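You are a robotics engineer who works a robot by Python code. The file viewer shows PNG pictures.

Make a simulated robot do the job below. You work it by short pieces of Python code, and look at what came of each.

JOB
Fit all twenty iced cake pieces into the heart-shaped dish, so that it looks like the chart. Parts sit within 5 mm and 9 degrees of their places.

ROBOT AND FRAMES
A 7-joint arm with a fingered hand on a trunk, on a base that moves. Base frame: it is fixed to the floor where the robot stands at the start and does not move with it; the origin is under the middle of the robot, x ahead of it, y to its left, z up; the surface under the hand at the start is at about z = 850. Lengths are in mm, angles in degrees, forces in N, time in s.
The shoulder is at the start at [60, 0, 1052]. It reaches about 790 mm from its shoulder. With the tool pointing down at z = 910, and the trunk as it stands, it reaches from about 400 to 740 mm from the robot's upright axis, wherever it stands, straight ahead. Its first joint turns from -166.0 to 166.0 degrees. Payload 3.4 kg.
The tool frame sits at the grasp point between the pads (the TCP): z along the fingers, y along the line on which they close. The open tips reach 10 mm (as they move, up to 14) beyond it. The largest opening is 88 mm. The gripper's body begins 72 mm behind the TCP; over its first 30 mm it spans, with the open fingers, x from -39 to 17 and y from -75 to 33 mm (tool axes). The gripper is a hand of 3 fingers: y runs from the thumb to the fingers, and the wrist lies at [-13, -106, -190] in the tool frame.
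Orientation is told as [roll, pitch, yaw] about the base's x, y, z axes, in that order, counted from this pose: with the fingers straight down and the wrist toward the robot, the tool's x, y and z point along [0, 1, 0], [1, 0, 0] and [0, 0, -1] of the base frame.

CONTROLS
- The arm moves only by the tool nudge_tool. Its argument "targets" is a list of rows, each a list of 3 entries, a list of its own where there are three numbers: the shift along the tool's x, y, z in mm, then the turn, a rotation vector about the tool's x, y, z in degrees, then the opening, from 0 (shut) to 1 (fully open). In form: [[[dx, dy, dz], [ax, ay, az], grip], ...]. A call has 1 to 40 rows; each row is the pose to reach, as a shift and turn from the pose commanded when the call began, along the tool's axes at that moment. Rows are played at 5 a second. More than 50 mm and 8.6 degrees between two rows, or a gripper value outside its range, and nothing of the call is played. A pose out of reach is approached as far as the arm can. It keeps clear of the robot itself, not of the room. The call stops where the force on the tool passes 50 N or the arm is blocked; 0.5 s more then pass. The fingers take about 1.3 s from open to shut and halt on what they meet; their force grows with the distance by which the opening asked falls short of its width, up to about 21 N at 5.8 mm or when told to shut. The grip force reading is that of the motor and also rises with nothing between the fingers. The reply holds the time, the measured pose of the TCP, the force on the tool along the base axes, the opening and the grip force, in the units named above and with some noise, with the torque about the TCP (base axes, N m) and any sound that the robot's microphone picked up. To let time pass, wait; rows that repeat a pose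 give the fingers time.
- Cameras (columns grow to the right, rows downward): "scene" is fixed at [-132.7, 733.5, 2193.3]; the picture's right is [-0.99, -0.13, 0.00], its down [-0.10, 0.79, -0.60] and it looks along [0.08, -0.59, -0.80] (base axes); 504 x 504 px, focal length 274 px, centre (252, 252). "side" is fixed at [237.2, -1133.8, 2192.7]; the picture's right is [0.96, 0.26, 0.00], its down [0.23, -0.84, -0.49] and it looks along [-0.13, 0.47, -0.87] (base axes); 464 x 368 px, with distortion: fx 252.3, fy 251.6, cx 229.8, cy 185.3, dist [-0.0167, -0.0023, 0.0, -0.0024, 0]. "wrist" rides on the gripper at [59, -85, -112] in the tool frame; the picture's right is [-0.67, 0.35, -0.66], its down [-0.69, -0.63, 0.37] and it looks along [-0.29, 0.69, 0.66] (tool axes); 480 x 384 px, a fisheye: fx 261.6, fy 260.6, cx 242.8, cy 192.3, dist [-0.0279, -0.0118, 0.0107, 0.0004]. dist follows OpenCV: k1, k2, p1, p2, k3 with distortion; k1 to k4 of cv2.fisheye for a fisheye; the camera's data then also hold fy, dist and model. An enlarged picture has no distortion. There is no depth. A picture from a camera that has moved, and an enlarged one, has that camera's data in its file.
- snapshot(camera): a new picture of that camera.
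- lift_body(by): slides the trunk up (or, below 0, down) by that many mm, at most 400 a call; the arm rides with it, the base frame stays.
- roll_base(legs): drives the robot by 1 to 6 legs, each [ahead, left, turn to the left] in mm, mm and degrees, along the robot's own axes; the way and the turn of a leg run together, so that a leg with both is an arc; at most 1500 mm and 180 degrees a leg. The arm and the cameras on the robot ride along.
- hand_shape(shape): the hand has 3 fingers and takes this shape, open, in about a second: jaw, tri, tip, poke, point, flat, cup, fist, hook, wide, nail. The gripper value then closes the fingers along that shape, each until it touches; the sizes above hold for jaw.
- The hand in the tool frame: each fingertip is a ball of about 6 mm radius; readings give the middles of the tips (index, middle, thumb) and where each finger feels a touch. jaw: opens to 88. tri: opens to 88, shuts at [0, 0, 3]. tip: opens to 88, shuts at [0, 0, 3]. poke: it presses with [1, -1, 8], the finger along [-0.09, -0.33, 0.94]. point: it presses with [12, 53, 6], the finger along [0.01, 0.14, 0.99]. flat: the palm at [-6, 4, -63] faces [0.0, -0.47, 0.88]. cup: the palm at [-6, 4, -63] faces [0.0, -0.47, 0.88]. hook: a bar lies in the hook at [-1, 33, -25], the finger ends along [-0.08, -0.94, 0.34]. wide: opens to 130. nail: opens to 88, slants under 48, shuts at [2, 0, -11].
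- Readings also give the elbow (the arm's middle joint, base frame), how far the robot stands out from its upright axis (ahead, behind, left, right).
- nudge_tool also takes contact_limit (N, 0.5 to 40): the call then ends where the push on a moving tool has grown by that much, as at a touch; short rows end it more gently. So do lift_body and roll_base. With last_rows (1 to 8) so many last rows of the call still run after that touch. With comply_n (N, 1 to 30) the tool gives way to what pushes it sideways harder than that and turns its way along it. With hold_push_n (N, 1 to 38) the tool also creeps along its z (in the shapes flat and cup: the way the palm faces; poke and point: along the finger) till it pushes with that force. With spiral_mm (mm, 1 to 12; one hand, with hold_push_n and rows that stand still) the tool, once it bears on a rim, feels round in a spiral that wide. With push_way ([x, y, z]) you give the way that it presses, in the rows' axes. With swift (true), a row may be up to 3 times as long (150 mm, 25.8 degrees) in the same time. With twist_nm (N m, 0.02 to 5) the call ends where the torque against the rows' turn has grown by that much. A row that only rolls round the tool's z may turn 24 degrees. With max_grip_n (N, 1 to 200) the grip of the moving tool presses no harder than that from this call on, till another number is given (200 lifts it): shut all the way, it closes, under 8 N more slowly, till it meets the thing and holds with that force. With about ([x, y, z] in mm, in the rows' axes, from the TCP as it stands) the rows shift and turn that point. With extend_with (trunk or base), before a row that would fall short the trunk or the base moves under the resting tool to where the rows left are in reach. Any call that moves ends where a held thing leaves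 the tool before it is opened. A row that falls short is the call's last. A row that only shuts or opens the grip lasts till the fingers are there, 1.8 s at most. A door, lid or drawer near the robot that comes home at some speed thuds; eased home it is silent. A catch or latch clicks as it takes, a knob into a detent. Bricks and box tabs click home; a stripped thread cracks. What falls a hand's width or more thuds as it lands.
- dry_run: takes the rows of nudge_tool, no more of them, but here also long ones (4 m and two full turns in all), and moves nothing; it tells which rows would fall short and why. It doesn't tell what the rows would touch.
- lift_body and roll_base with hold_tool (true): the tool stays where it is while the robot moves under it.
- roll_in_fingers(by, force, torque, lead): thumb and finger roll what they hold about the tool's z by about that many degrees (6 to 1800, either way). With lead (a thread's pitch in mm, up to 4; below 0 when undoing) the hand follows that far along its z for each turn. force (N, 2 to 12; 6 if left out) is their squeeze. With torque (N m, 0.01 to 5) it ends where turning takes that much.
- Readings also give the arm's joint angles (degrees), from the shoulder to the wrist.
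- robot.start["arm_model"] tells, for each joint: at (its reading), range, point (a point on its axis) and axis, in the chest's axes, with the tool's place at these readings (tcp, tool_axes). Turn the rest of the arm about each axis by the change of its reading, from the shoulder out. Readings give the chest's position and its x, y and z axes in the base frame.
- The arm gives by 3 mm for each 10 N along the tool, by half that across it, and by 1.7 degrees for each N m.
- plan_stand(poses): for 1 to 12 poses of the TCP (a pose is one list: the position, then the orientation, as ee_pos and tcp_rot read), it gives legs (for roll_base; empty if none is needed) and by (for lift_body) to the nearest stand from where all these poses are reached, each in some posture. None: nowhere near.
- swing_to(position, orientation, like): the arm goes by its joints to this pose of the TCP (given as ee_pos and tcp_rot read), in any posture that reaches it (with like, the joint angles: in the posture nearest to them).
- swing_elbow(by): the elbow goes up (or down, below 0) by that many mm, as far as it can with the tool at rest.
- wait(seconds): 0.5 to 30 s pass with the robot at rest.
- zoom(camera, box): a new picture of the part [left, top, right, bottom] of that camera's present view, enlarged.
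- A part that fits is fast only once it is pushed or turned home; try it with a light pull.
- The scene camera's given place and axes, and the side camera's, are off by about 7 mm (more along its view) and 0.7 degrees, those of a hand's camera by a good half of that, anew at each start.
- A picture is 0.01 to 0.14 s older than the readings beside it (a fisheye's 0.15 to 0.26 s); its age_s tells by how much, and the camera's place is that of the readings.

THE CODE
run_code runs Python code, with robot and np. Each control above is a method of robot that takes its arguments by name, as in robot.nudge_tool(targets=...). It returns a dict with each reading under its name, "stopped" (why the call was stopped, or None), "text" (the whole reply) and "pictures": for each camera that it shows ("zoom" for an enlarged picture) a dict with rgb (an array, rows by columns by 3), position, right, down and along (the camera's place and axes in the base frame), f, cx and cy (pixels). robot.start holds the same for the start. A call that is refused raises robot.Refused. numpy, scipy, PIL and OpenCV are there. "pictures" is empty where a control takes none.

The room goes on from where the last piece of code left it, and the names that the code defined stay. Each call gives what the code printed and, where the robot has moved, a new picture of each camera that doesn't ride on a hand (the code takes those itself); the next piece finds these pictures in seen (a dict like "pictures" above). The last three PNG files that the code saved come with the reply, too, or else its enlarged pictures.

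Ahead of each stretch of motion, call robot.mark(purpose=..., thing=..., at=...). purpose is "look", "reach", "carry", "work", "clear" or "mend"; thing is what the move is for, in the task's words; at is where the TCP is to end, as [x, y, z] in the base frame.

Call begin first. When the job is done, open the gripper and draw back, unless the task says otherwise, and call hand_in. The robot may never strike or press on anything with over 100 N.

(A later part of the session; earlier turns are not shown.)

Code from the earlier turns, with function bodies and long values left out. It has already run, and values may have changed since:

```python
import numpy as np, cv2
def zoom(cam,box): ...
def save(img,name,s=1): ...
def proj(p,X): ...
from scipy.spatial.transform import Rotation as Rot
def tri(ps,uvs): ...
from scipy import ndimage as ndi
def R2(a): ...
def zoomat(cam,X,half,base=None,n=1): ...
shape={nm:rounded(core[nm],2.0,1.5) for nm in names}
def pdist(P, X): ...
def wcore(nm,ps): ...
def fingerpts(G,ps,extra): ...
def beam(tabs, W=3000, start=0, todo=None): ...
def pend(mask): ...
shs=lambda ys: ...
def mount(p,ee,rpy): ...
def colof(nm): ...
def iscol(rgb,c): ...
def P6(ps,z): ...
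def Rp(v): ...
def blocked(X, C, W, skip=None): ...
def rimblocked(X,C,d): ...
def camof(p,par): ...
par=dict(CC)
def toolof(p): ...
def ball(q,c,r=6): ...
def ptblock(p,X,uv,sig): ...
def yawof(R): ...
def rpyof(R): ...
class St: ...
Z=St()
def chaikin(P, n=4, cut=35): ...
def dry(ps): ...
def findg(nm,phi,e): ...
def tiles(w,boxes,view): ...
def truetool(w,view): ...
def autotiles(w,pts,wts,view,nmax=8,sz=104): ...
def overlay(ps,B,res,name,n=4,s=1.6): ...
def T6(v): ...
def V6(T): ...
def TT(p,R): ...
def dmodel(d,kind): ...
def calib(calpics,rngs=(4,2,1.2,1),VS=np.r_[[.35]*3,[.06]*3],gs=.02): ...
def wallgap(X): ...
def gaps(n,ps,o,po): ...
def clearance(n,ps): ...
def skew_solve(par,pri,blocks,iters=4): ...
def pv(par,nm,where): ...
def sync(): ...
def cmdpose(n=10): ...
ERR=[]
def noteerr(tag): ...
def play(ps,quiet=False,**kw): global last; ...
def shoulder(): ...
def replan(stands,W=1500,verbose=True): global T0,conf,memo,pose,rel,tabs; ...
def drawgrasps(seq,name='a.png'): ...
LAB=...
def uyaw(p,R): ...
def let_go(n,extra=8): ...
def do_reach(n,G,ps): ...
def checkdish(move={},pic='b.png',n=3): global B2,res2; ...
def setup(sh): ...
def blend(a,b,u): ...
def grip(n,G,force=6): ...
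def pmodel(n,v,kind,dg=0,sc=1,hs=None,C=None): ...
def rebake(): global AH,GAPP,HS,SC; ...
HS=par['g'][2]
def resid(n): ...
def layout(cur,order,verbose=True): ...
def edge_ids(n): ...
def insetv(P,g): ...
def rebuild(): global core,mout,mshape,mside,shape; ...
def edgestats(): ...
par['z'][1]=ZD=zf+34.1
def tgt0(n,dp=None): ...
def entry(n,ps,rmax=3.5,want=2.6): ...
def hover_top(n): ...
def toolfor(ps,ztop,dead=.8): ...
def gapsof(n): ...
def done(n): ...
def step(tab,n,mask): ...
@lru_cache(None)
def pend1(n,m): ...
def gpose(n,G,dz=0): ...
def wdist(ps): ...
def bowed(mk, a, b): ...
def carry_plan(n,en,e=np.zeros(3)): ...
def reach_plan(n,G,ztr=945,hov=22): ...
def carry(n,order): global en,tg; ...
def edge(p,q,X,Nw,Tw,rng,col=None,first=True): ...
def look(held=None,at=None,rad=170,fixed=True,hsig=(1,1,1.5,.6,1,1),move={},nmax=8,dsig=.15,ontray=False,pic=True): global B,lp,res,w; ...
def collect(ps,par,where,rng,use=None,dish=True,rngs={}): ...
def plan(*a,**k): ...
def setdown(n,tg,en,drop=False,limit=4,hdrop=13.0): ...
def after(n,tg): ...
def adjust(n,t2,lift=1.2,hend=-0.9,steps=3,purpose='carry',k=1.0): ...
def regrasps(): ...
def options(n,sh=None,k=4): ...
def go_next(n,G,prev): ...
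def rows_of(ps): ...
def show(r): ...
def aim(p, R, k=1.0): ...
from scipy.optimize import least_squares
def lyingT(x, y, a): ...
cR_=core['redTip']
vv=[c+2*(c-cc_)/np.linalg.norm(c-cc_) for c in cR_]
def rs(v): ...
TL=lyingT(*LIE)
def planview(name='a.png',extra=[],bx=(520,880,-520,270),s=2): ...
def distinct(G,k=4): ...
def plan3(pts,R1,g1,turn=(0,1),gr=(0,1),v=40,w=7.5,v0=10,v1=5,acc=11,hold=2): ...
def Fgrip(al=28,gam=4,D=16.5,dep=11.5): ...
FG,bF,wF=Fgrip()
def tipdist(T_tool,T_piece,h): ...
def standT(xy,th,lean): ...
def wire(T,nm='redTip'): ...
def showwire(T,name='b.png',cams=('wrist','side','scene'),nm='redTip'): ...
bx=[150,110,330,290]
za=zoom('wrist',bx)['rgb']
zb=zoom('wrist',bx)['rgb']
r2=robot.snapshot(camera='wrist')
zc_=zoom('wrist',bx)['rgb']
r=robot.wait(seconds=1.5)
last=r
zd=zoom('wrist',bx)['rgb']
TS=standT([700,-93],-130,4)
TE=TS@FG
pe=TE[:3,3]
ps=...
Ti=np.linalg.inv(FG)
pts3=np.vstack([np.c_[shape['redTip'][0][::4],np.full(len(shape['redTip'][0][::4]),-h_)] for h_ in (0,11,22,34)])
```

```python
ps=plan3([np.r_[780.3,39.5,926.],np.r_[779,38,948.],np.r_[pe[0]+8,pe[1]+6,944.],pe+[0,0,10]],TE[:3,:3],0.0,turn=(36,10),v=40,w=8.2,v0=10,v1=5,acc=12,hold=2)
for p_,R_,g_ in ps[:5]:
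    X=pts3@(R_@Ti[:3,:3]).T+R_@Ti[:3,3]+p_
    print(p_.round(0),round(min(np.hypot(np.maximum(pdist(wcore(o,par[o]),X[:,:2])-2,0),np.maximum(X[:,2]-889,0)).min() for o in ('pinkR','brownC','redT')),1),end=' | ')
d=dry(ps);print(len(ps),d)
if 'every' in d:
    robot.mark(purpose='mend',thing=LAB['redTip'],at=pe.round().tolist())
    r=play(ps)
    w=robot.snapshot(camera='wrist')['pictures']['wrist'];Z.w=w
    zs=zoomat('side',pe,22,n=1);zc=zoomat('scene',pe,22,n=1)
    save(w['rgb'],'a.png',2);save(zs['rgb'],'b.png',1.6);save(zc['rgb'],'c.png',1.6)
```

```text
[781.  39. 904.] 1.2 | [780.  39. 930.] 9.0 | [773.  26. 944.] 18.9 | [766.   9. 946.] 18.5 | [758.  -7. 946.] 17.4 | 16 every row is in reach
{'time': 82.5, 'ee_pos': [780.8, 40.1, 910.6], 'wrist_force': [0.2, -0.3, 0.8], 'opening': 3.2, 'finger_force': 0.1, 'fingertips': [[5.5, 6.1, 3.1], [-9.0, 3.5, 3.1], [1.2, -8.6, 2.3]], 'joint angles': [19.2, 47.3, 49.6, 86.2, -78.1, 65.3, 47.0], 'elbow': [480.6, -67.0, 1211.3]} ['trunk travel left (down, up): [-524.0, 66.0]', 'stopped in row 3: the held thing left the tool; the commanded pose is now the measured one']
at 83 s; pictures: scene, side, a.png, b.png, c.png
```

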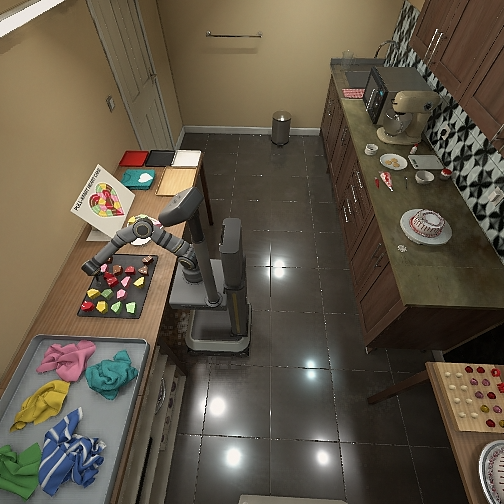

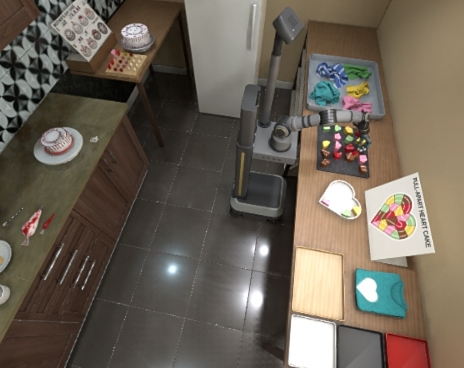

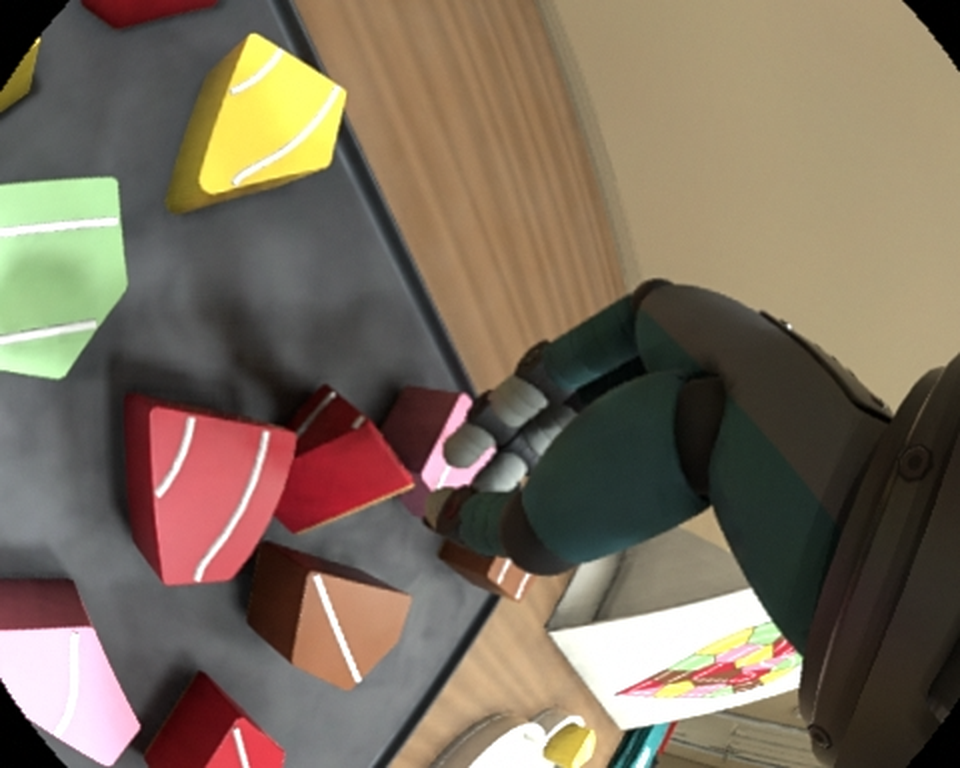

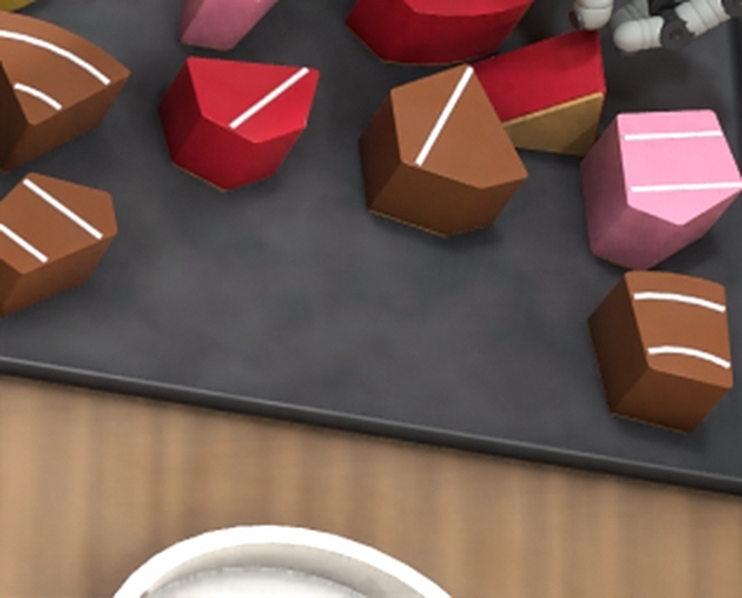

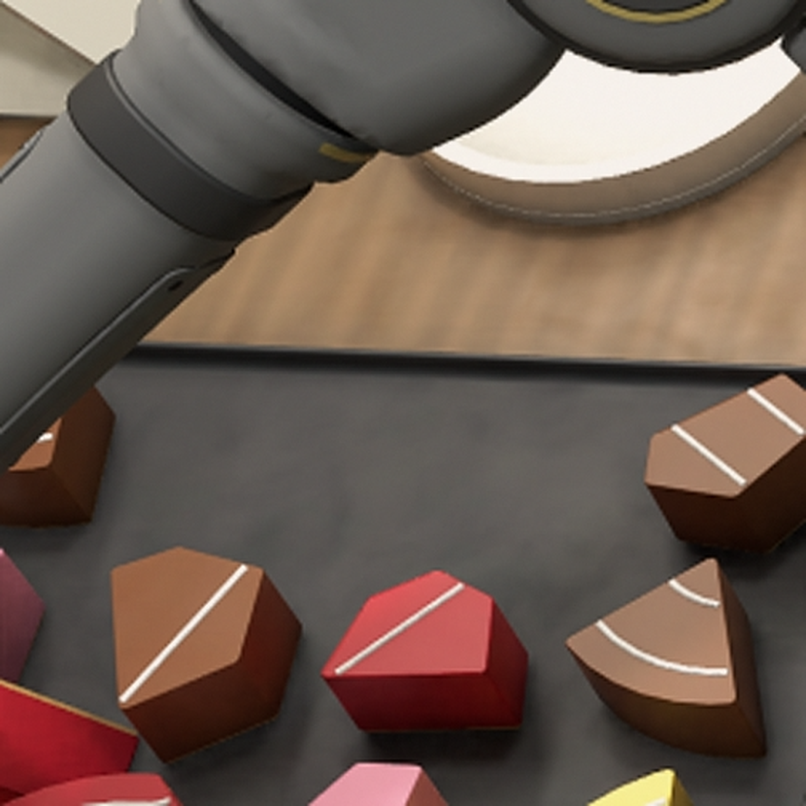

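```python
print(Z.p,rpyof(Z.R),Z.g)
look(move={'pinkR':(2,2,4),'brownC':(2,2,4),'redT':(1,1,2)});print(noteerr('pickhover'))
def redness(im):
    im=ndi.gaussian_filter(np.asarray(im,float),(.7,.7,0));return (im[...,0]-np.maximum(im[...,1],im[...,2]*.8))/(im[...,0]+im[...,1]+12)
from scipy.spatial import ConvexHull
def fitfree(T0_,sig,nm='redTip',cams=('wrist','side','scene'),rngs=(4,2.5,1.5,1),thr=.42,mk=None):
    # outline fit of a red piece in any pose; sig: prior on shift (mm) and turn (deg) in base axes
    c=(T0_@np.r_[0,0,-17,1])[:3];pics=[]
    for cam in cams:
        if cam=='wrist': z=zoomat('wrist',c,60,base=Z.w,n=2);z['view']=Z.view
        else: z=zoomat(cam,c,12,n=3)
        pics.append((camof(z,par),redness(z['rgb']),z))
    E=shape[nm][0];X0=np.vstack([np.c_[E,np.full(len(E),-h_)] for h_ in (.3,HS)])
    def Tof(v): R=Rot.from_rotvec(np.radians(v[3:])).as_matrix();return TT(c+v[:3]-R@c,R)@T0_
    v=np.zeros(6);sig=np.array(sig,float)
    for rng in rngs:
        T=Tof(v);obs=[]
        for q,red,z in pics:
            uv=proj(q,X0@T[:3,:3].T+T[:3,3]);hv=ConvexHull(uv).vertices;sc=q['f']/np.linalg.norm(c-q['position'])
            for i,j in zip(hv,np.roll(hv,-1)):
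                d=uv[j]-uv[i];L=np.linalg.norm(d);k=int(L/sc/1.0)
                if k<3: continue
                nrm=np.array([d[1],-d[0]])/L;ts=np.linspace(.1,.9,k);P=uv[i]+ts[:,None]*d;off=np.arange(-rng*sc-3,rng*sc+3,.5)
                Q=P[:,None]+off[None,:,None]*nrm;pr=ndi.map_coordinates(red,[Q[...,1]-.5,Q[...,0]-.5],order=1,cval=np.nan)
                for t,p_,row_ in zip(ts,P,pr):
                    if np.isnan(row_).any() or row_[:3].mean()<thr+.05 or row_[-3:].mean()>thr-.15: continue
                    lv=(row_[:3].mean()+row_[-3:].mean())/2;cr=np.where((row_[:-1]>lv)&(row_[1:]<=lv))[0]
                    if len(cr)!=1: continue
                    a=cr[0];o=off[a]+.5*(row_[a]-lv)/(row_[a]-row_[a+1]);obs.append((q,X0[i]+t*(X0[j]-X0[i]),p_+o*nrm,nrm/sc,i,j))
        def rs(v):
            T=Tof(v);out=[]
            for q,_,_ in pics:
                oo=[o for o in obs if o[0] is q]
                if oo: out.append(((proj(q,np.array([o[1] for o in oo])@T[:3,:3].T+T[:3,3])-np.array([o[2] for o in oo]))*np.array([o[3] for o in oo])).sum(1)/.4)
            return np.concatenate(out+[v/sig*1.5])
        f_=least_squares(rs,v,loss='cauchy');v=f_.x
    print('fit',v.round(2),'n',[sum(o[0] is q for o in obs) for q,_,_ in pics],'inl %.2f'%np.mean(abs(f_.fun[:-6])<1.2))
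    return Tof(v)
TL=fitfree(TL,[4,4,.05,.05,.05,6],rngs=(5,4,2.5,1.5,1));showwire(TL)
for i in range(3): print([(TL@np.r_[vv[i],-h_,1])[:3].round(1) for h_ in (0,34)])
print(np.degrees(np.arctan2(TL[1,2],TL[0,2])));print(wcore('pinkR',par['pinkR']).round(1),wcore('brownC',par['brownC']).round(1))
```

```text
[779.61541059  39.05649169 910.26137619] [-28.66818134  11.82604892   0.88384966] 0.0
tool [779.95  41.66 908.9 ] [-28.61  11.86   0.77] -cmd [ 0.33  2.61 -1.37] [ 0.06  0.04 -0.11] -ee [-0.9  1.6 -1.7] -cam [-0.6  1.8 -0.2] sd [0.38 0.27 0.36] dish [ 0.05 -0.   -0.  ] 21/37 9/9 40/40
   redT [728.65  63.13 227.07] chg [ 0.18 -0.08  0.39] sd [0.14 0.13 0.29] 42/44 74/79 73/75
   brownC [731.47 -13.6  205.9 ] chg [ 0.03 -0.02 -0.41] sd [0.11 0.14 0.39] 38/38 84/92 88/90
   pinkR [814.07  -6.41 153.8 ] chg [ 0.03  0.01 -0.06] sd [0.15 0.17 0.61] 3/6 90/95 39/46
(array([ 0.33068952,  2.60796007, -1.3654379 ]), array([ 0.06068917,  0.03735689, -0.12567835]))
fit [-2.38 -0.86  0.01  0.01  0.01  2.98] n [11, 72, 112] inl 0.81
[array([780.1,  48.3, 894.6]), array([784.6,  14.6, 894.6])]
[array([792.5,  49.9, 855.8]), array([797. ,  16.2, 855.8])]
[array([742.1,  43.2, 856.1]), array([746.6,   9.5, 856.1])]
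97.62320695846574
[[826.3  20.9]
 [793.4   9.7]
 [798.3 -30.4]
 [815.8 -34.3]
 [837.5 -10.8]] [[708.9  -1.6]
 [714.1 -32.8]
 [741.9 -37.4]
 [757.5 -28.1]
 [735.3  17.8]]
at 83 s; pictures: a.png, b.png
```

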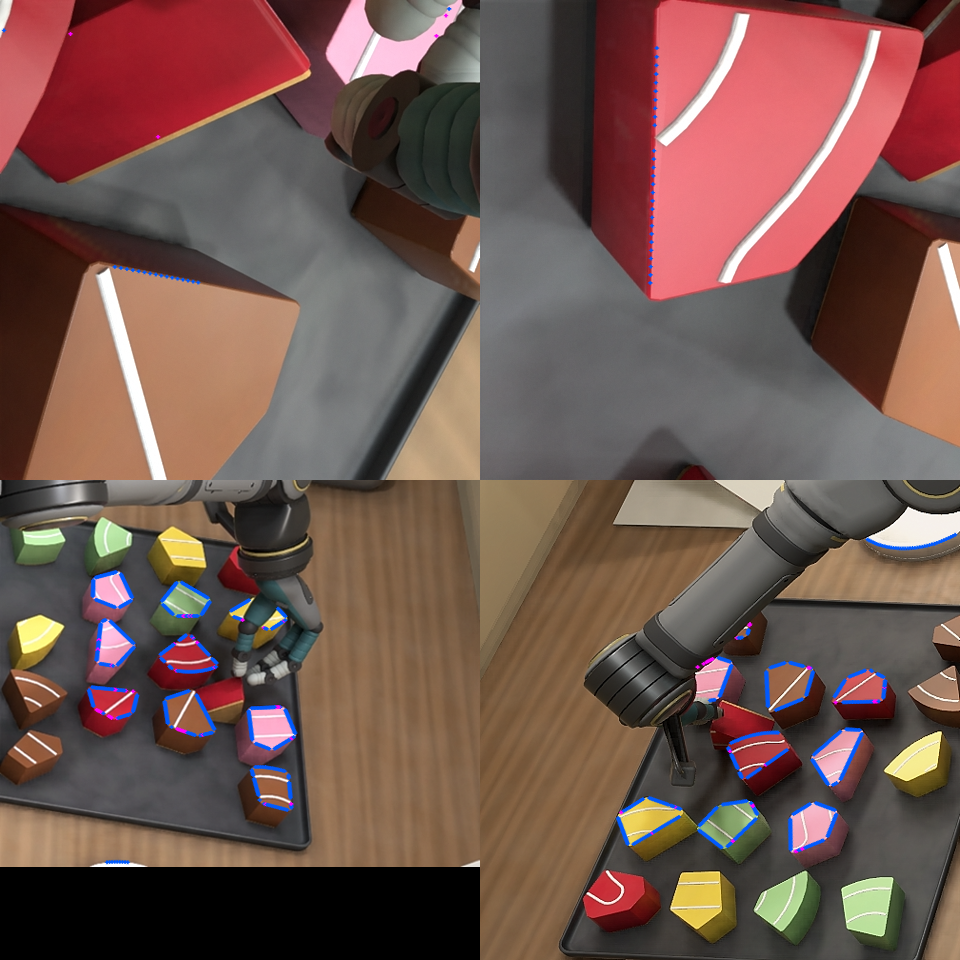

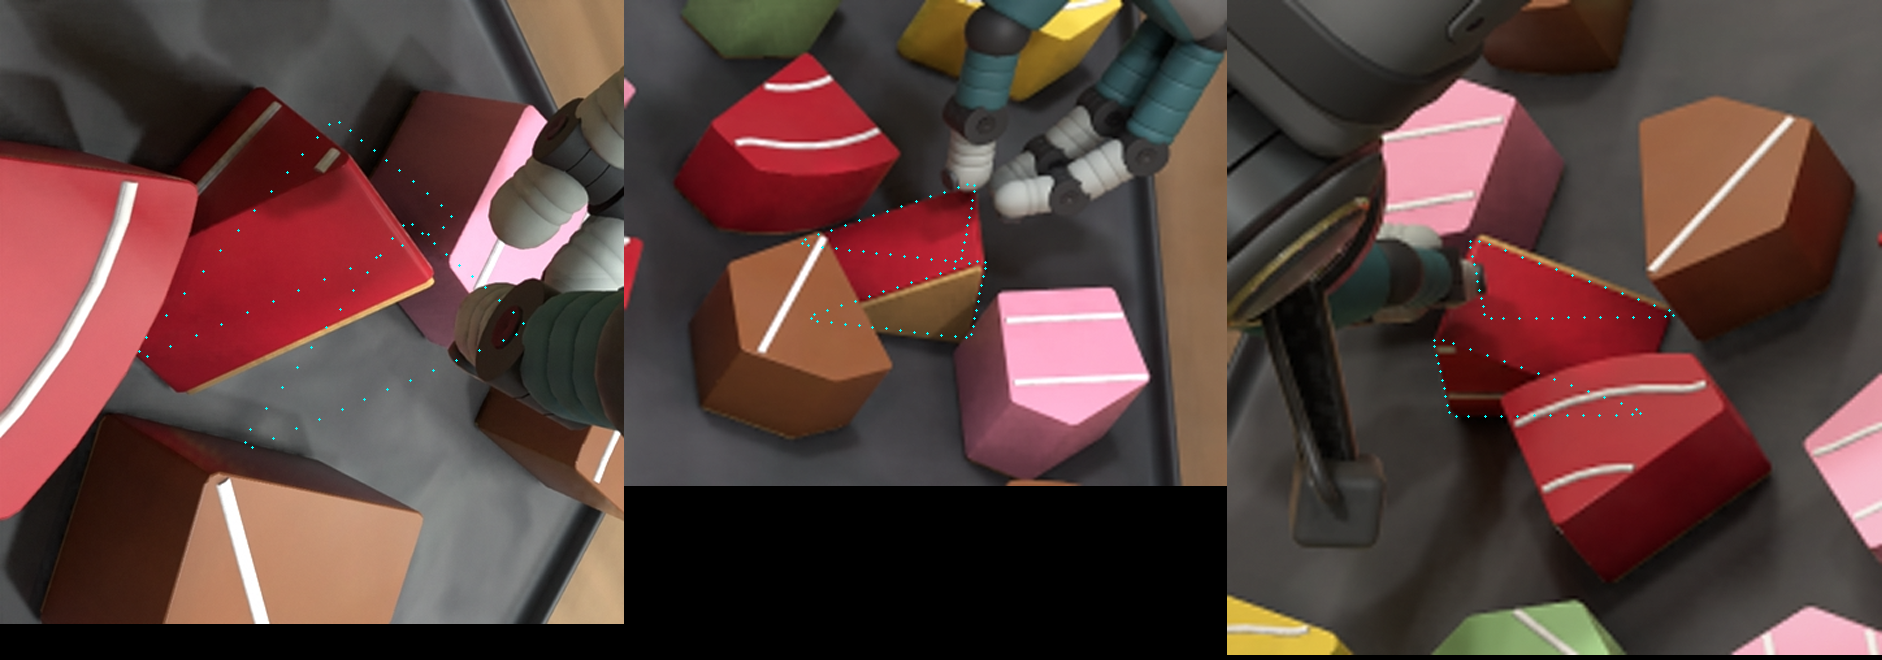

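```python
ERR.pop();par['redT']-=np.array([.18,-.08,.39]);par['brownC']-=np.array([.03,-.02,-.41])
TL=fitfree(TL,[2,2,.05,.05,.05,3],cams=('side','scene'),rngs=(1.5,1,1))
lP=np.array([-1,1,0])/2**.5;wP=np.array([1,1,0])/2**.5;uP=np.array([0,0,1.])
def lw(l,h,u): return np.r_[cR_[2],0]+l*lP+(h-2)*wP+u*uP
def Pgrip(l=29.3,h=20.2,lean=14):
    y=-uP;z=-wP*np.cos(np.radians(lean))+lP*np.sin(np.radians(lean));return TT(lw(l,h,-17)-3*z,np.c_[np.cross(y,z),y,z])
PG=Pgrip();TG=TL@PG;print(TG[:3,3].round(1),rpyof(TG[:3,:3]).round(1))
for h in (23,28):
    for q in ([5.2,h,3],[-9,h,3],[0,-h,3]):
        x=(TG@np.r_[q,1])[:3];print(x.round(1),'inside face by %.1f'%(2-pdist(cR_,(PG@np.r_[q,1])[None,:2])[0]),{o:round(float(pdist(wcore(o,par[o]),x[None,:2])[0]-8),1) for o in ('pinkR','redT','brownC')})
hp=TG[:3,3]+[-1,0,36]
ps=plan3([np.r_[778,37,926.],hp],TG[:3,:3],44/88,turn=(2,2),gr=(4,2),w=8.2);d=dry(ps+[(TG[:3,3],TG[:3,:3],.5)]);print(len(ps),d)
print(min(min((p_+R_@np.array([x_,s_*(g_*44+6),3]))[2]-6 for x_,s_ in ((5,1),(-9,1),(0,-1))) for p_,R_,g_ in ps))
if 'every' in d:
    robot.mark(purpose='mend',thing=LAB['redTip'],at=TG[:3,3].round().tolist())
    r=play(ps);look();print(noteerr('pickhover'))
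    TL=fitfree(TL,[2,2,.05,.05,.05,3],rngs=(2,1.2,1));showwire(TL)
    zs=zoomat('side',Z.tp,20,n=2);zc=zoomat('scene',Z.tp,20,n=2);save(np.hstack([cv2.resize(zs['rgb'],(868,700),interpolation=cv2.INTER_CUBIC),cv2.resize(zc['rgb'],(700,700),interpolation=cv2.INTER_CUBIC)]),'c.png')
```

```text
fit [ 0.02 -0.01  0.01  0.01  0.01 -0.12] n [72, 112] inl 0.89
[774.5  30.4 878. ] [ 14.    0.  -82.5]
[783.2   8.3 876.3] inside face by 8.5 {'pinkR': 2.3, 'redT': 48.2, 'brownC': 31.0}
[769.6   6.5 872.9] inside face by 5.2 {'pinkR': 16.1, 'redT': 42.5, 'brownC': 18.0}
[772.2  53.3 875.1] inside face by 9.8 {'pinkR': 40.4, 'redT': 7.9, 'brownC': 43.4}
[783.9   3.4 876.3] inside face by 8.5 {'pinkR': 2.2, 'redT': 52.7, 'brownC': 29.4}
[770.2   1.6 872.9] inside face by 5.2 {'pinkR': 16.0, 'redT': 47.2, 'brownC': 16.4}
[771.6  58.2 875.1] inside face by 9.8 {'pinkR': 45.2, 'redT': 6.0, 'brownC': 46.5}
15 every row is in reach
902.1623033116136
{'time': 85.7, 'ee_pos': [773.0, 30.3, 914.0], 'wrist_force': [0.4, 0.3, 1.2], 'opening': 42.4, 'finger_force': 0.0, 'fingertips': [[5.4, 27.0, 3.0], [-8.8, 28.3, 2.8], [0.6, -27.9, 2.5]], 'joint angles': [13.2, 43.5, 41.5, 87.9, -70.2, 76.6, 142.7], 'elbow': [474.8, -44.0, 1223.0]} ['mean force: [-0.18, 0.17, -0.02]', 'trunk travel left (down, up): [-524.0, 66.0]']
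tool [775.67  30.7  914.85] [ 13.9   -0.14 -81.89] -cmd [2.18 0.33 0.85] [-0.09 -0.15  0.61] -ee [2.7 0.4 0.8] -cam [-0.3 -0.2  0.2] sd [0.15 0.1  0.08] dish [ 0.04  0.   -0.  ] 73/73 35/38 38/39
(array([2.17954251, 0.3297973 , 0.85277399]), array([-0.16131813,  0.06478927,  0.60727803]))
fit [ 0.   -0.13 -0.17  0.01  0.01 -0.09] n [53, 44, 107] inl 0.93
at 86 s; pictures: scene, side, a.png, b.png, c.png
```

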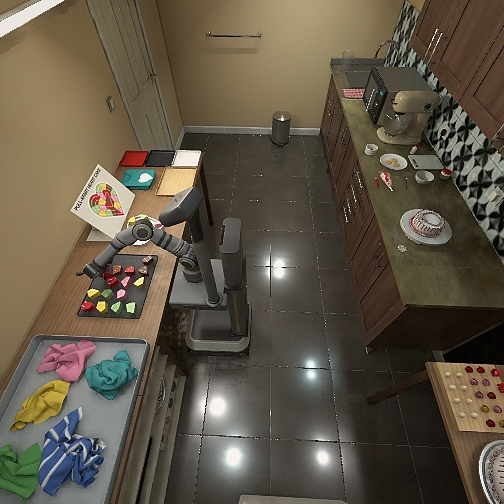

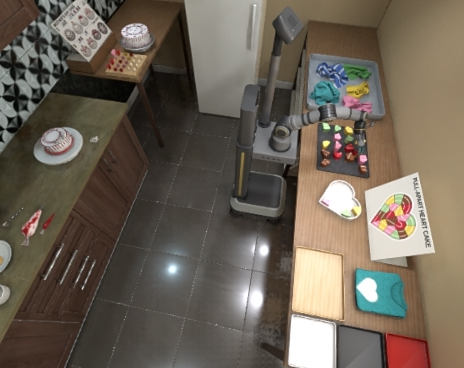

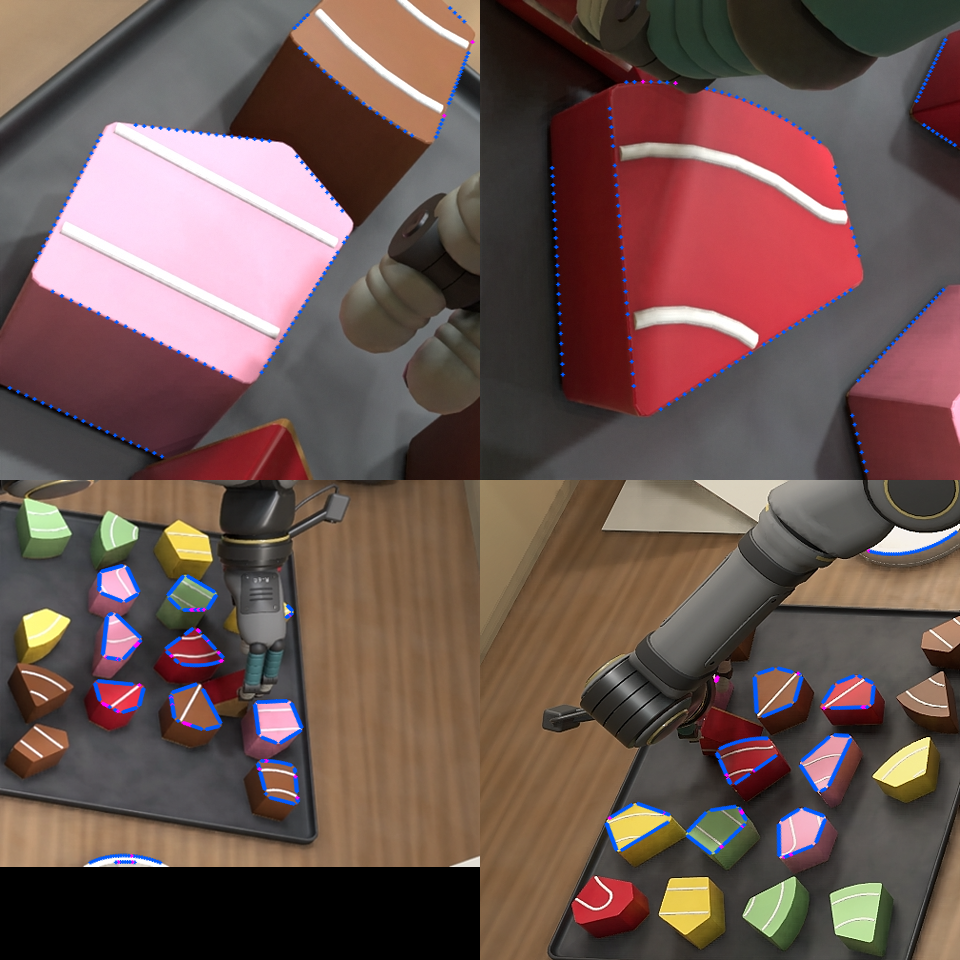

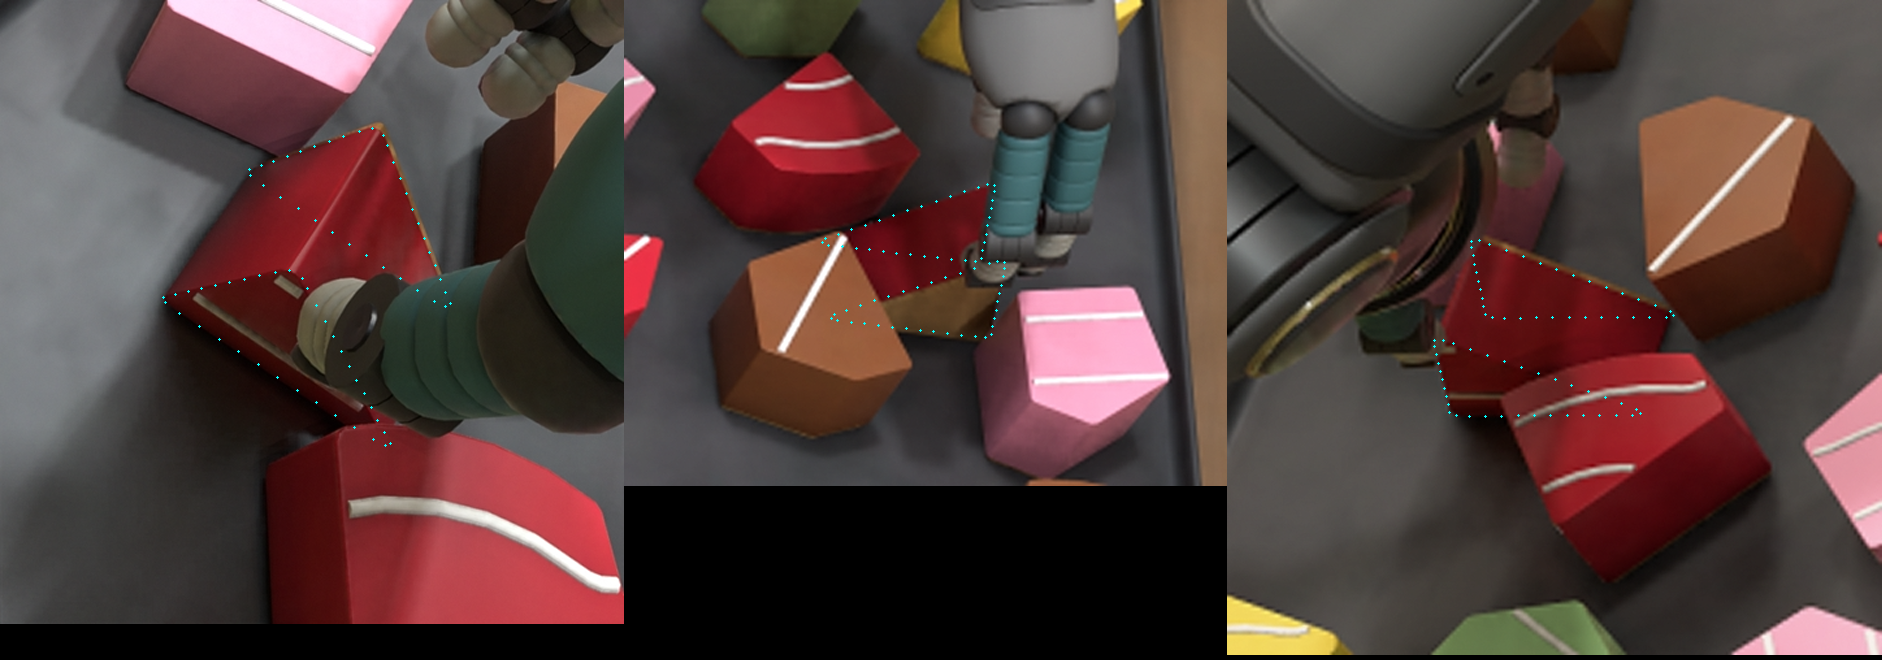

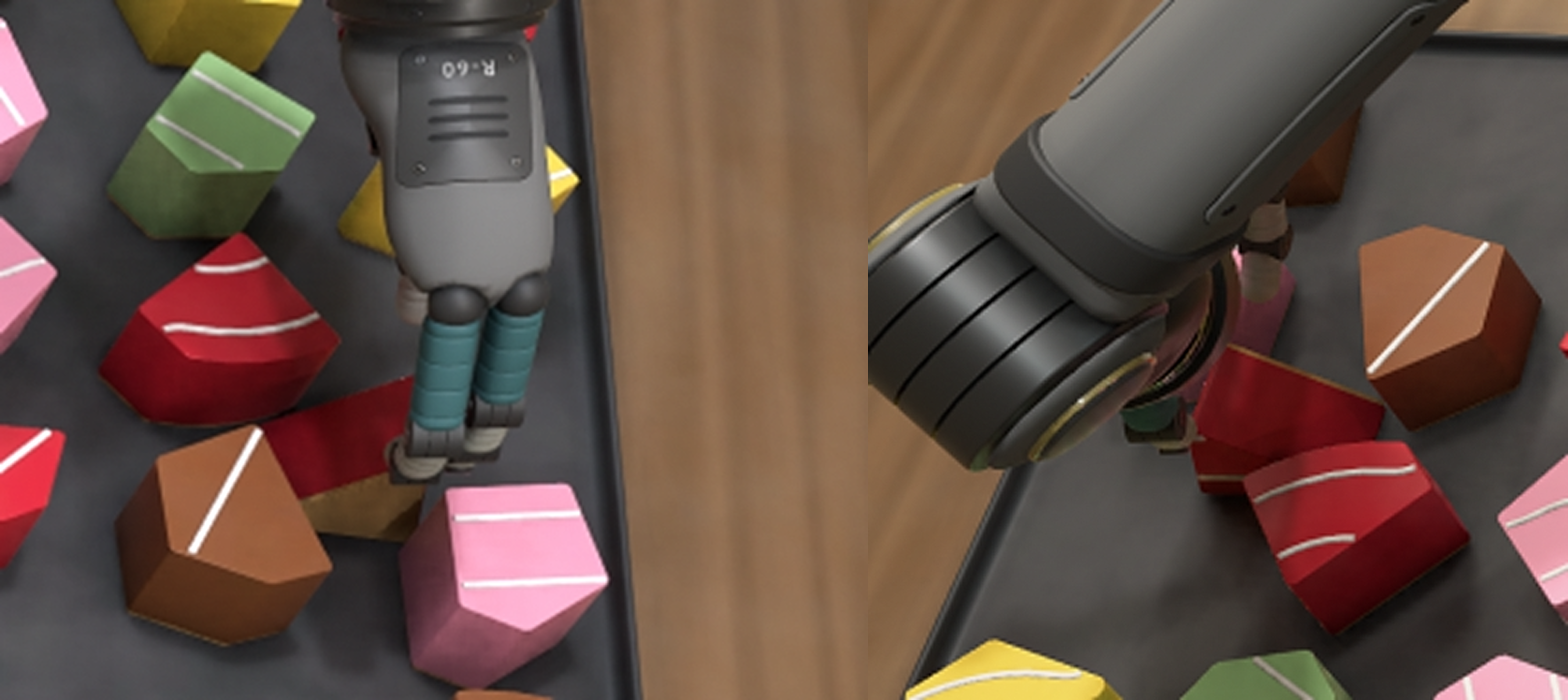

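```python
Xi=Z.tp+Z.tR@np.array([8,40,-12])
zi=zoomat('wrist',Xi,55,base=Z.w,n=1);zi['view']=Z.view;zs=zoomat('side',Xi,8,n=3)
qi,qs=camof(zi,par),camof(zs,par)
im1=cv2.resize(np.ascontiguousarray(zi['rgb']),None,fx=1.8,fy=1.8,interpolation=cv2.INTER_CUBIC);im2=cv2.resize(np.ascontiguousarray(zs['rgb']),None,fx=1.8,fy=1.8,interpolation=cv2.INTER_CUBIC)
for q,im in ((qi,im1),(qs,im2)):
    for t in last['fingertips']:
        u,v=proj(q,Z.tp+Z.tR@np.array(t))*1.8;cv2.circle(im,(int(u),int(v)),4,(255,0,255),-1)
save(im1,'a.png'); save(im2,'b.png')
```

```text
at 86 s; pictures: a.png, b.png
```

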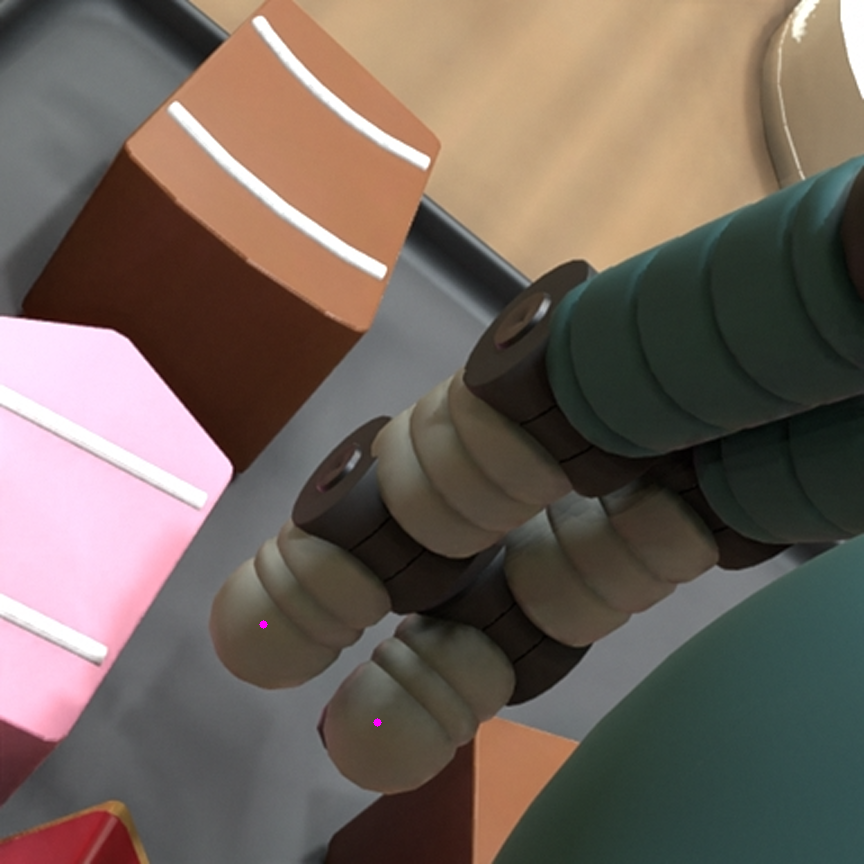

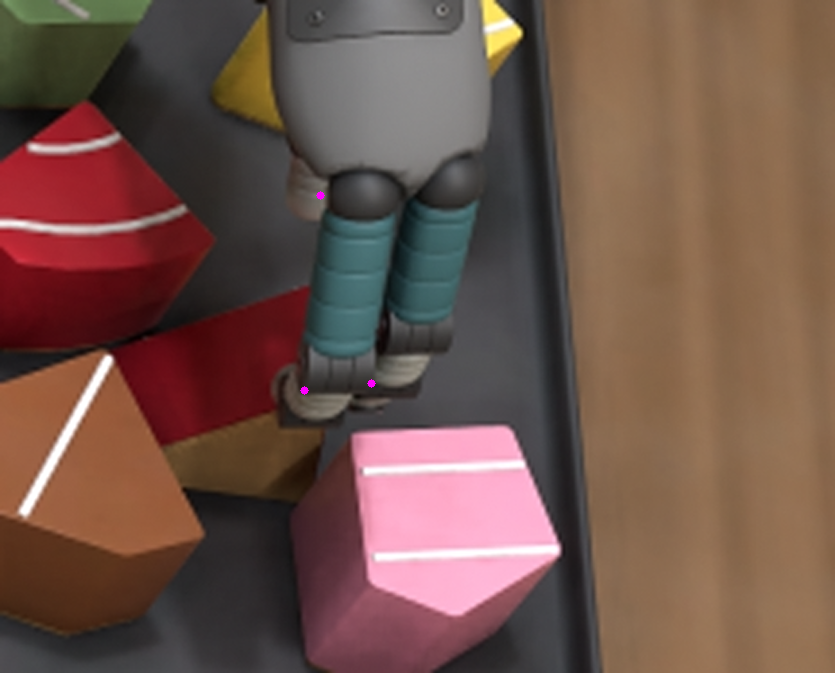

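```python
TG=TL@PG
for nm_,a,b in (('distal',(342,466),(421,384)),('mid',(526,319),(453,335))):
    X=tri([qi,qs],[np.array(a)/1.8,np.array(b)/1.8]);t=Z.tR.T@(X-Z.tp);x=(TG@np.r_[t,1])[:3]
    print(nm_,t.round(1),(proj(qs,X)*1.8).round(0),x.round(1),'gap to pinkR',(pdist(wcore('pinkR',par['pinkR']),x[None,:2])-2).round(1))
```

```text
distal [11.8 35.9 -8.4] [418. 383.] [788.5  -4.1 888.8] gap to pinkR [4.6]
mid [ 13.9  38.7 -30.1] [450. 334.] [785.6  -7.4 910.4] gap to pinkR [7.8]
at 86 s; pictures: none, as the robot has not moved
```

```python
e,er=ERR[-1][3],ERR[-1][4]
gp=TG[:3,3]+.9*TG[:3,1]-np.array([2.3,.2,.3]);gR=Rot.from_rotvec(-np.radians(er)).as_matrix()@TG[:3,:3]
H=Z.p[2]-gp[2];ps=[]
for u,f in ((.7,.2),(1,.45),(1,.7),(1,.88),(1,.97),(1,1)):
    p_,R_=blend((Z.p,Z.R),(gp,gR),u);p_[2]=Z.p[2]-H*f;ps.append((p_,R_,Z.g))
r=play(ps,contact_limit=3)
if not r['stopped']:
    r=play([(Z.p,Z.R,0.0)],max_grip_n=5)
    look(move={'pinkR':(1,1,2),'redT':(1,1,2)});print(noteerr('grasp'));TL=fitfree(TL,[2,2,.3,.5,.5,4],rngs=(3,2,1.2,1));showwire(TL)
    IH=np.linalg.inv(TT(Z.tp,Z.tR))@TL;print((np.linalg.inv(IH)@np.linalg.inv(PG)).round(2))
```

```text
{'time': 87.8, 'ee_pos': [773.5, 29.5, 877.4], 'wrist_force': [0.2, 0.2, 0.7], 'opening': 42.4, 'finger_force': 0.1, 'fingertips': [[5.4, 27.0, 3.0], [-8.8, 28.3, 2.8], [0.6, -27.9, 2.5]], 'joint angles': [11.4, 47.2, 38.6, 88.6, -72.4, 73.9, 146.8], 'elbow': [486.3, -41.4, 1208.9]} ['trunk travel left (down, up): [-524.0, 66.0]']
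{'time': 89.1, 'ee_pos': [773.4, 29.6, 877.5], 'wrist_force': [-0.3, -0.1, 1.2], 'opening': 30.1, 'finger_force': 4.8, 'fingertips': [[5.3, 21.8, 3.5], [-10.0, 21.8, 2.8], [-0.4, -21.2, 1.4]], 'joint angles': [11.4, 47.2, 38.7, 88.6, -72.4, 74.0, 146.8], 'elbow': [486.3, -41.4, 1208.9]} ['mean force: [-0.1, -0.03, 0.27]', 'touch: [[4.4, 17.1, 4.3], [-8.8, 16.9, 3.2], [-0.2, -17.4, 1.4]]', 'trunk travel left (down, up): [-524.0, 66.0]']
tool [774.57  29.77 877.41] [ 14.04  -0.08 -82.8 ] -cmd [ 2.26  0.63 -0.11] [-0.02 -0.26  0.39] -ee [ 1.2  0.2 -0.1] -cam [ 0.6 -1.1 -0.6] sd [0.1  0.1  0.08] dish [-0.02 -0.07  0.01] 238/240 36/38 17/17
   redT [728.48  63.15 226.62] chg [ 0.01 -0.09 -0.02] sd [0.08 0.08 0.21] 171/173 71/79 69/77
   pinkR [814.17  -6.65 153.99] chg [ 0.06 -0.11  0.14] sd [0.09 0.11 0.26] 131/131 89/95 0/0
(array([ 2.25709324,  0.62619516, -0.10813584]), array([-0.25583731, -0.00950442,  0.38979502]))
fit [-0.09 -0.6  -0.01  2.24  0.12  0.87] n [48, 28, 48] inl 0.86
[[ 1.   -0.   -0.04 -1.14]
 [ 0.    1.   -0.02 -0.42]
 [ 0.04  0.02  1.    0.06]
 [ 0.    0.    0.    1.  ]]
at 89 s; pictures: scene, side, a.png, b.png
```

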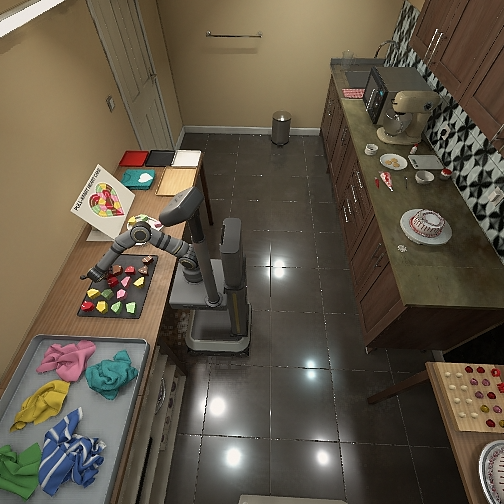

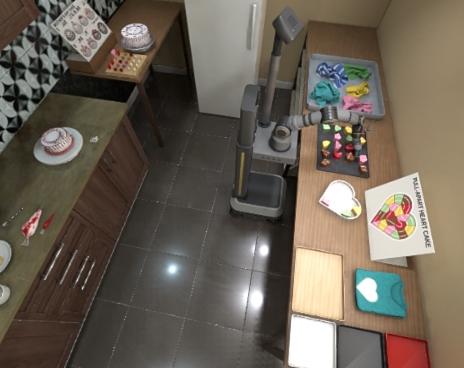

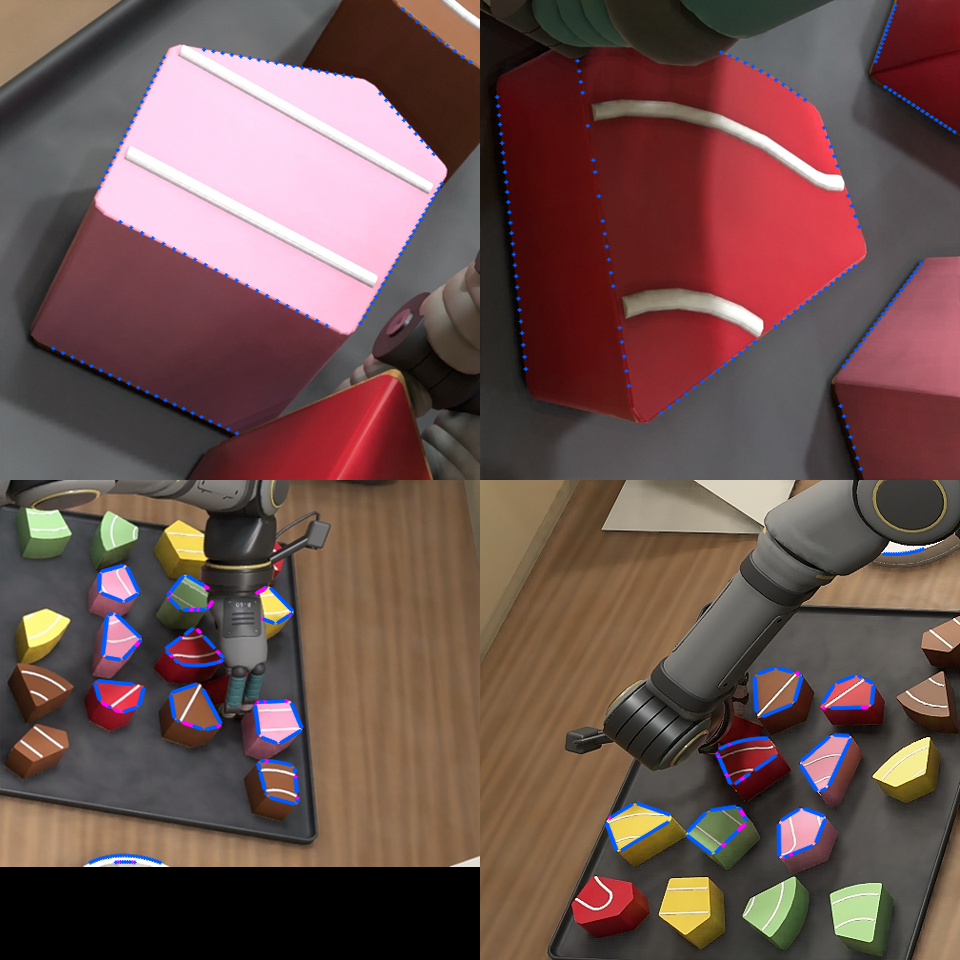

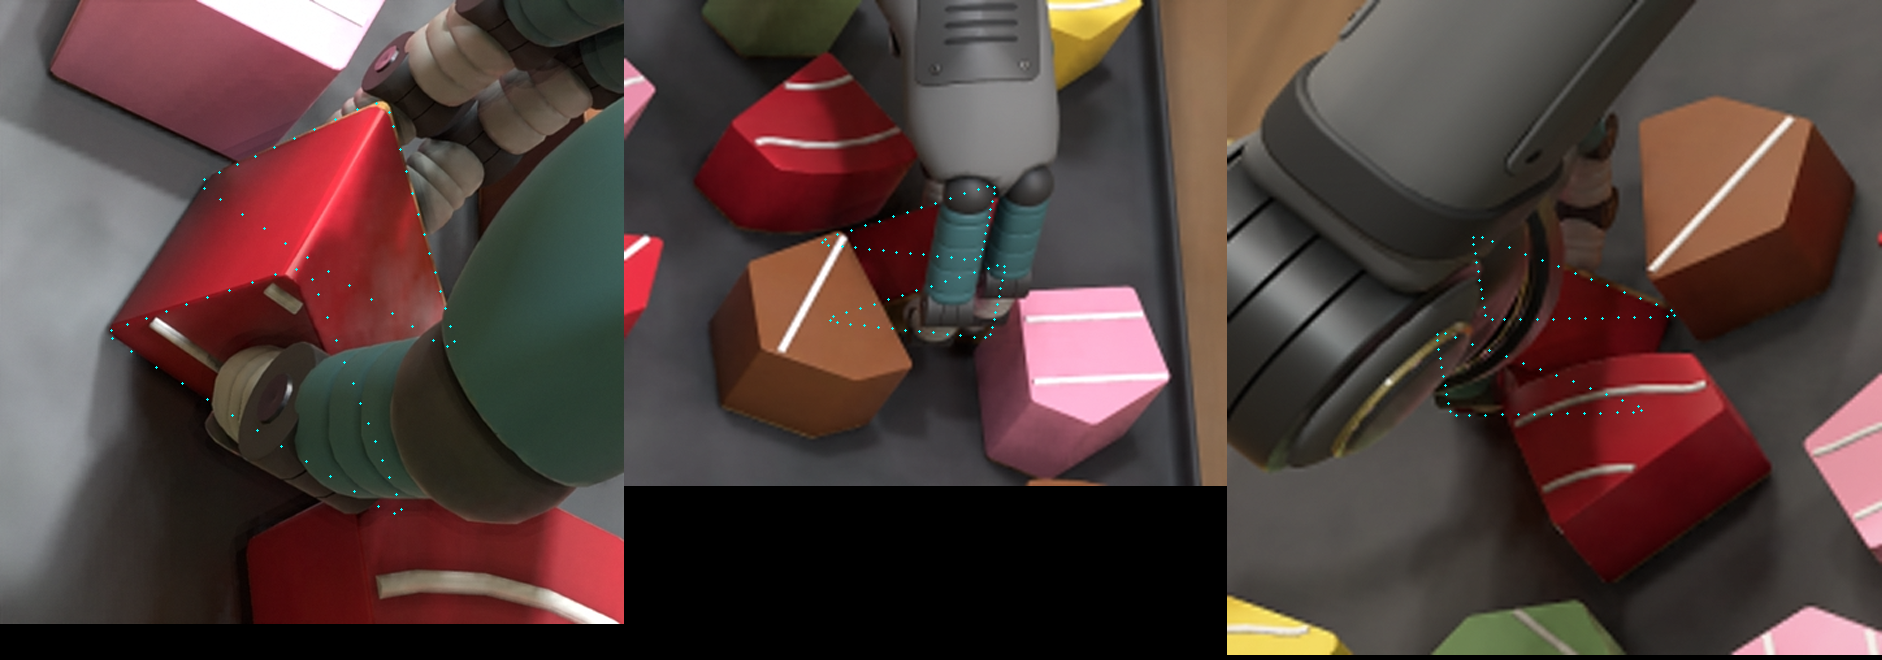

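```python
ZF=ZD-34.0
FIN=tgt0('redTip');sW=np.r_[R2(FIN[2]+135)@[1,0]];tW=np.r_[R2(FIN[2]+45)@[1,0]]
land=FIN+np.r_[100*sW+62*tW,0];print('lands at',land.round(1))
TU=T6(np.r_[land,ZD,0,0]);piv=(TU@np.r_[lw(0,0,-34),1])[:3];ax=np.r_[sW,0];Rr=Rot.from_rotvec(ax*np.pi/2).as_matrix()
if (Rr@[0,0,1])[:2]@tW>0: Rr=Rr.T
TLD=TT(piv-Rr@piv,Rr)@TU;print([(TLD@np.r_[v_,-h_,1])[:3].round(0) for v_ in vv for h_ in (0,34)])
TD=TLD@np.linalg.inv(IH);print(TD[:3,3].round(1),rpyof(TD[:3,:3]).round(1))
Xs=np.array([(TLD@np.r_[v_,-h_,1])[:2] for v_ in vv for h_ in (0,34)]+[(TD@np.r_[0,-27,3,1])[:2]]);print('wall',wallgap(Xs).round(1))
hp=TD[:3,3]+[-1.2,0,12]
ps=plan3([Z.p+[-.3,0,22],Z.p+[-1,0,66],np.r_[hp[:2],945],hp],TD[:3,:3],0.0,turn=(50,35),v=44,v0=8,v1=3,acc=10);d=dry(ps+[(TD[:3,3],TD[:3,:3],0.)]);print(len(ps),d,[p_[0].round(0).tolist() for p_ in ps[:5]])
if 'every' in d:
    robot.mark(purpose='mend',thing=LAB['redTip'],at=TD[:3,3].round().tolist())
    r=play(ps);look();print(noteerr('hover'))
    TL=fitfree(TT(Z.tp,Z.tR)@IH,[1.5,1.5,1.5,3,3,3],rngs=(3,2,1.2,1));showwire(TL);IH=np.linalg.inv(TT(Z.tp,Z.tR))@TL
    print([(TL@np.r_[v_,-h_,1])[:3].round(1) for v_ in vv for h_ in (0,HS)])
```

```text
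lands at [ 700.8 -288.   -66.8]
[array([ 660., -262.,  897.]), array([ 692., -274.,  897.]), array([ 665., -250.,  858.]), array([ 696., -263.,  858.]), array([ 646., -297.,  858.]), array([ 678., -310.,  858.])]
[ 672.7 -275.   879.6] [ 13.9  -2.3 -22.9]
wall [29.  62.7 26.4 53.9 29.  63.  18.7]
16 every row is in reach [[772.0, 29.0, 891.0], [772.0, 29.0, 914.0], [766.0, 13.0, 938.0], [753.0, -26.0, 944.0], [741.0, -63.0, 944.0]]
{'time': 92.4, 'ee_pos': [671.5, -275.5, 891.6], 'wrist_force': [0.8, 0.9, 0.5], 'opening': 29.1, 'finger_force': 5.2, 'fingertips': [[5.5, 21.5, 3.4], [-9.6, 19.8, 2.7], [-0.4, -21.2, 1.4]], 'joint angles': [101.6, 43.3, 64.5, 115.5, -49.5, 13.2, 21.3], 'elbow': [283.1, -227.2, 1227.9]} ['mean force: [0.13, -0.18, -0.73]', 'touch: [[5.3, 16.0, 3.0], [-5.9, 15.7, 5.9], [1.1, -17.2, 3.0]]', 'trunk travel left (down, up): [-524.0, 66.0]']
tool [ 672.35 -276.28  892.81] [ 13.87  -2.42 -22.75] -cmd [ 0.86 -1.32  1.25] [-0.05 -0.08  0.12] -ee [ 0.9 -0.8  1.2] -cam [ 1.  -1.7  1.4] sd [0.27 0.2  0.12] dish [ 0.  0. -0.] 317/318 289/293 237/237
(array([ 0.85969798, -1.31920959,  1.24789958]), array([-0.07664802, -0.05422824,  0.11815783]))
fit [-0.4  -2.05  5.11 10.82 -5.69 -0.9 ] n [23, 122, 27] inl 0.98
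[array([ 656.9, -269.8,  916. ]), array([ 685.9, -282. ,  916.7]), array([ 665.5, -251.4,  880.7]), array([ 694.5, -263.5,  881.4]), array([ 646.5, -297.4,  870.3]), array([ 675.5, -309.5,  871. ])]
at 92 s; pictures: scene, side, a.png, b.png
```

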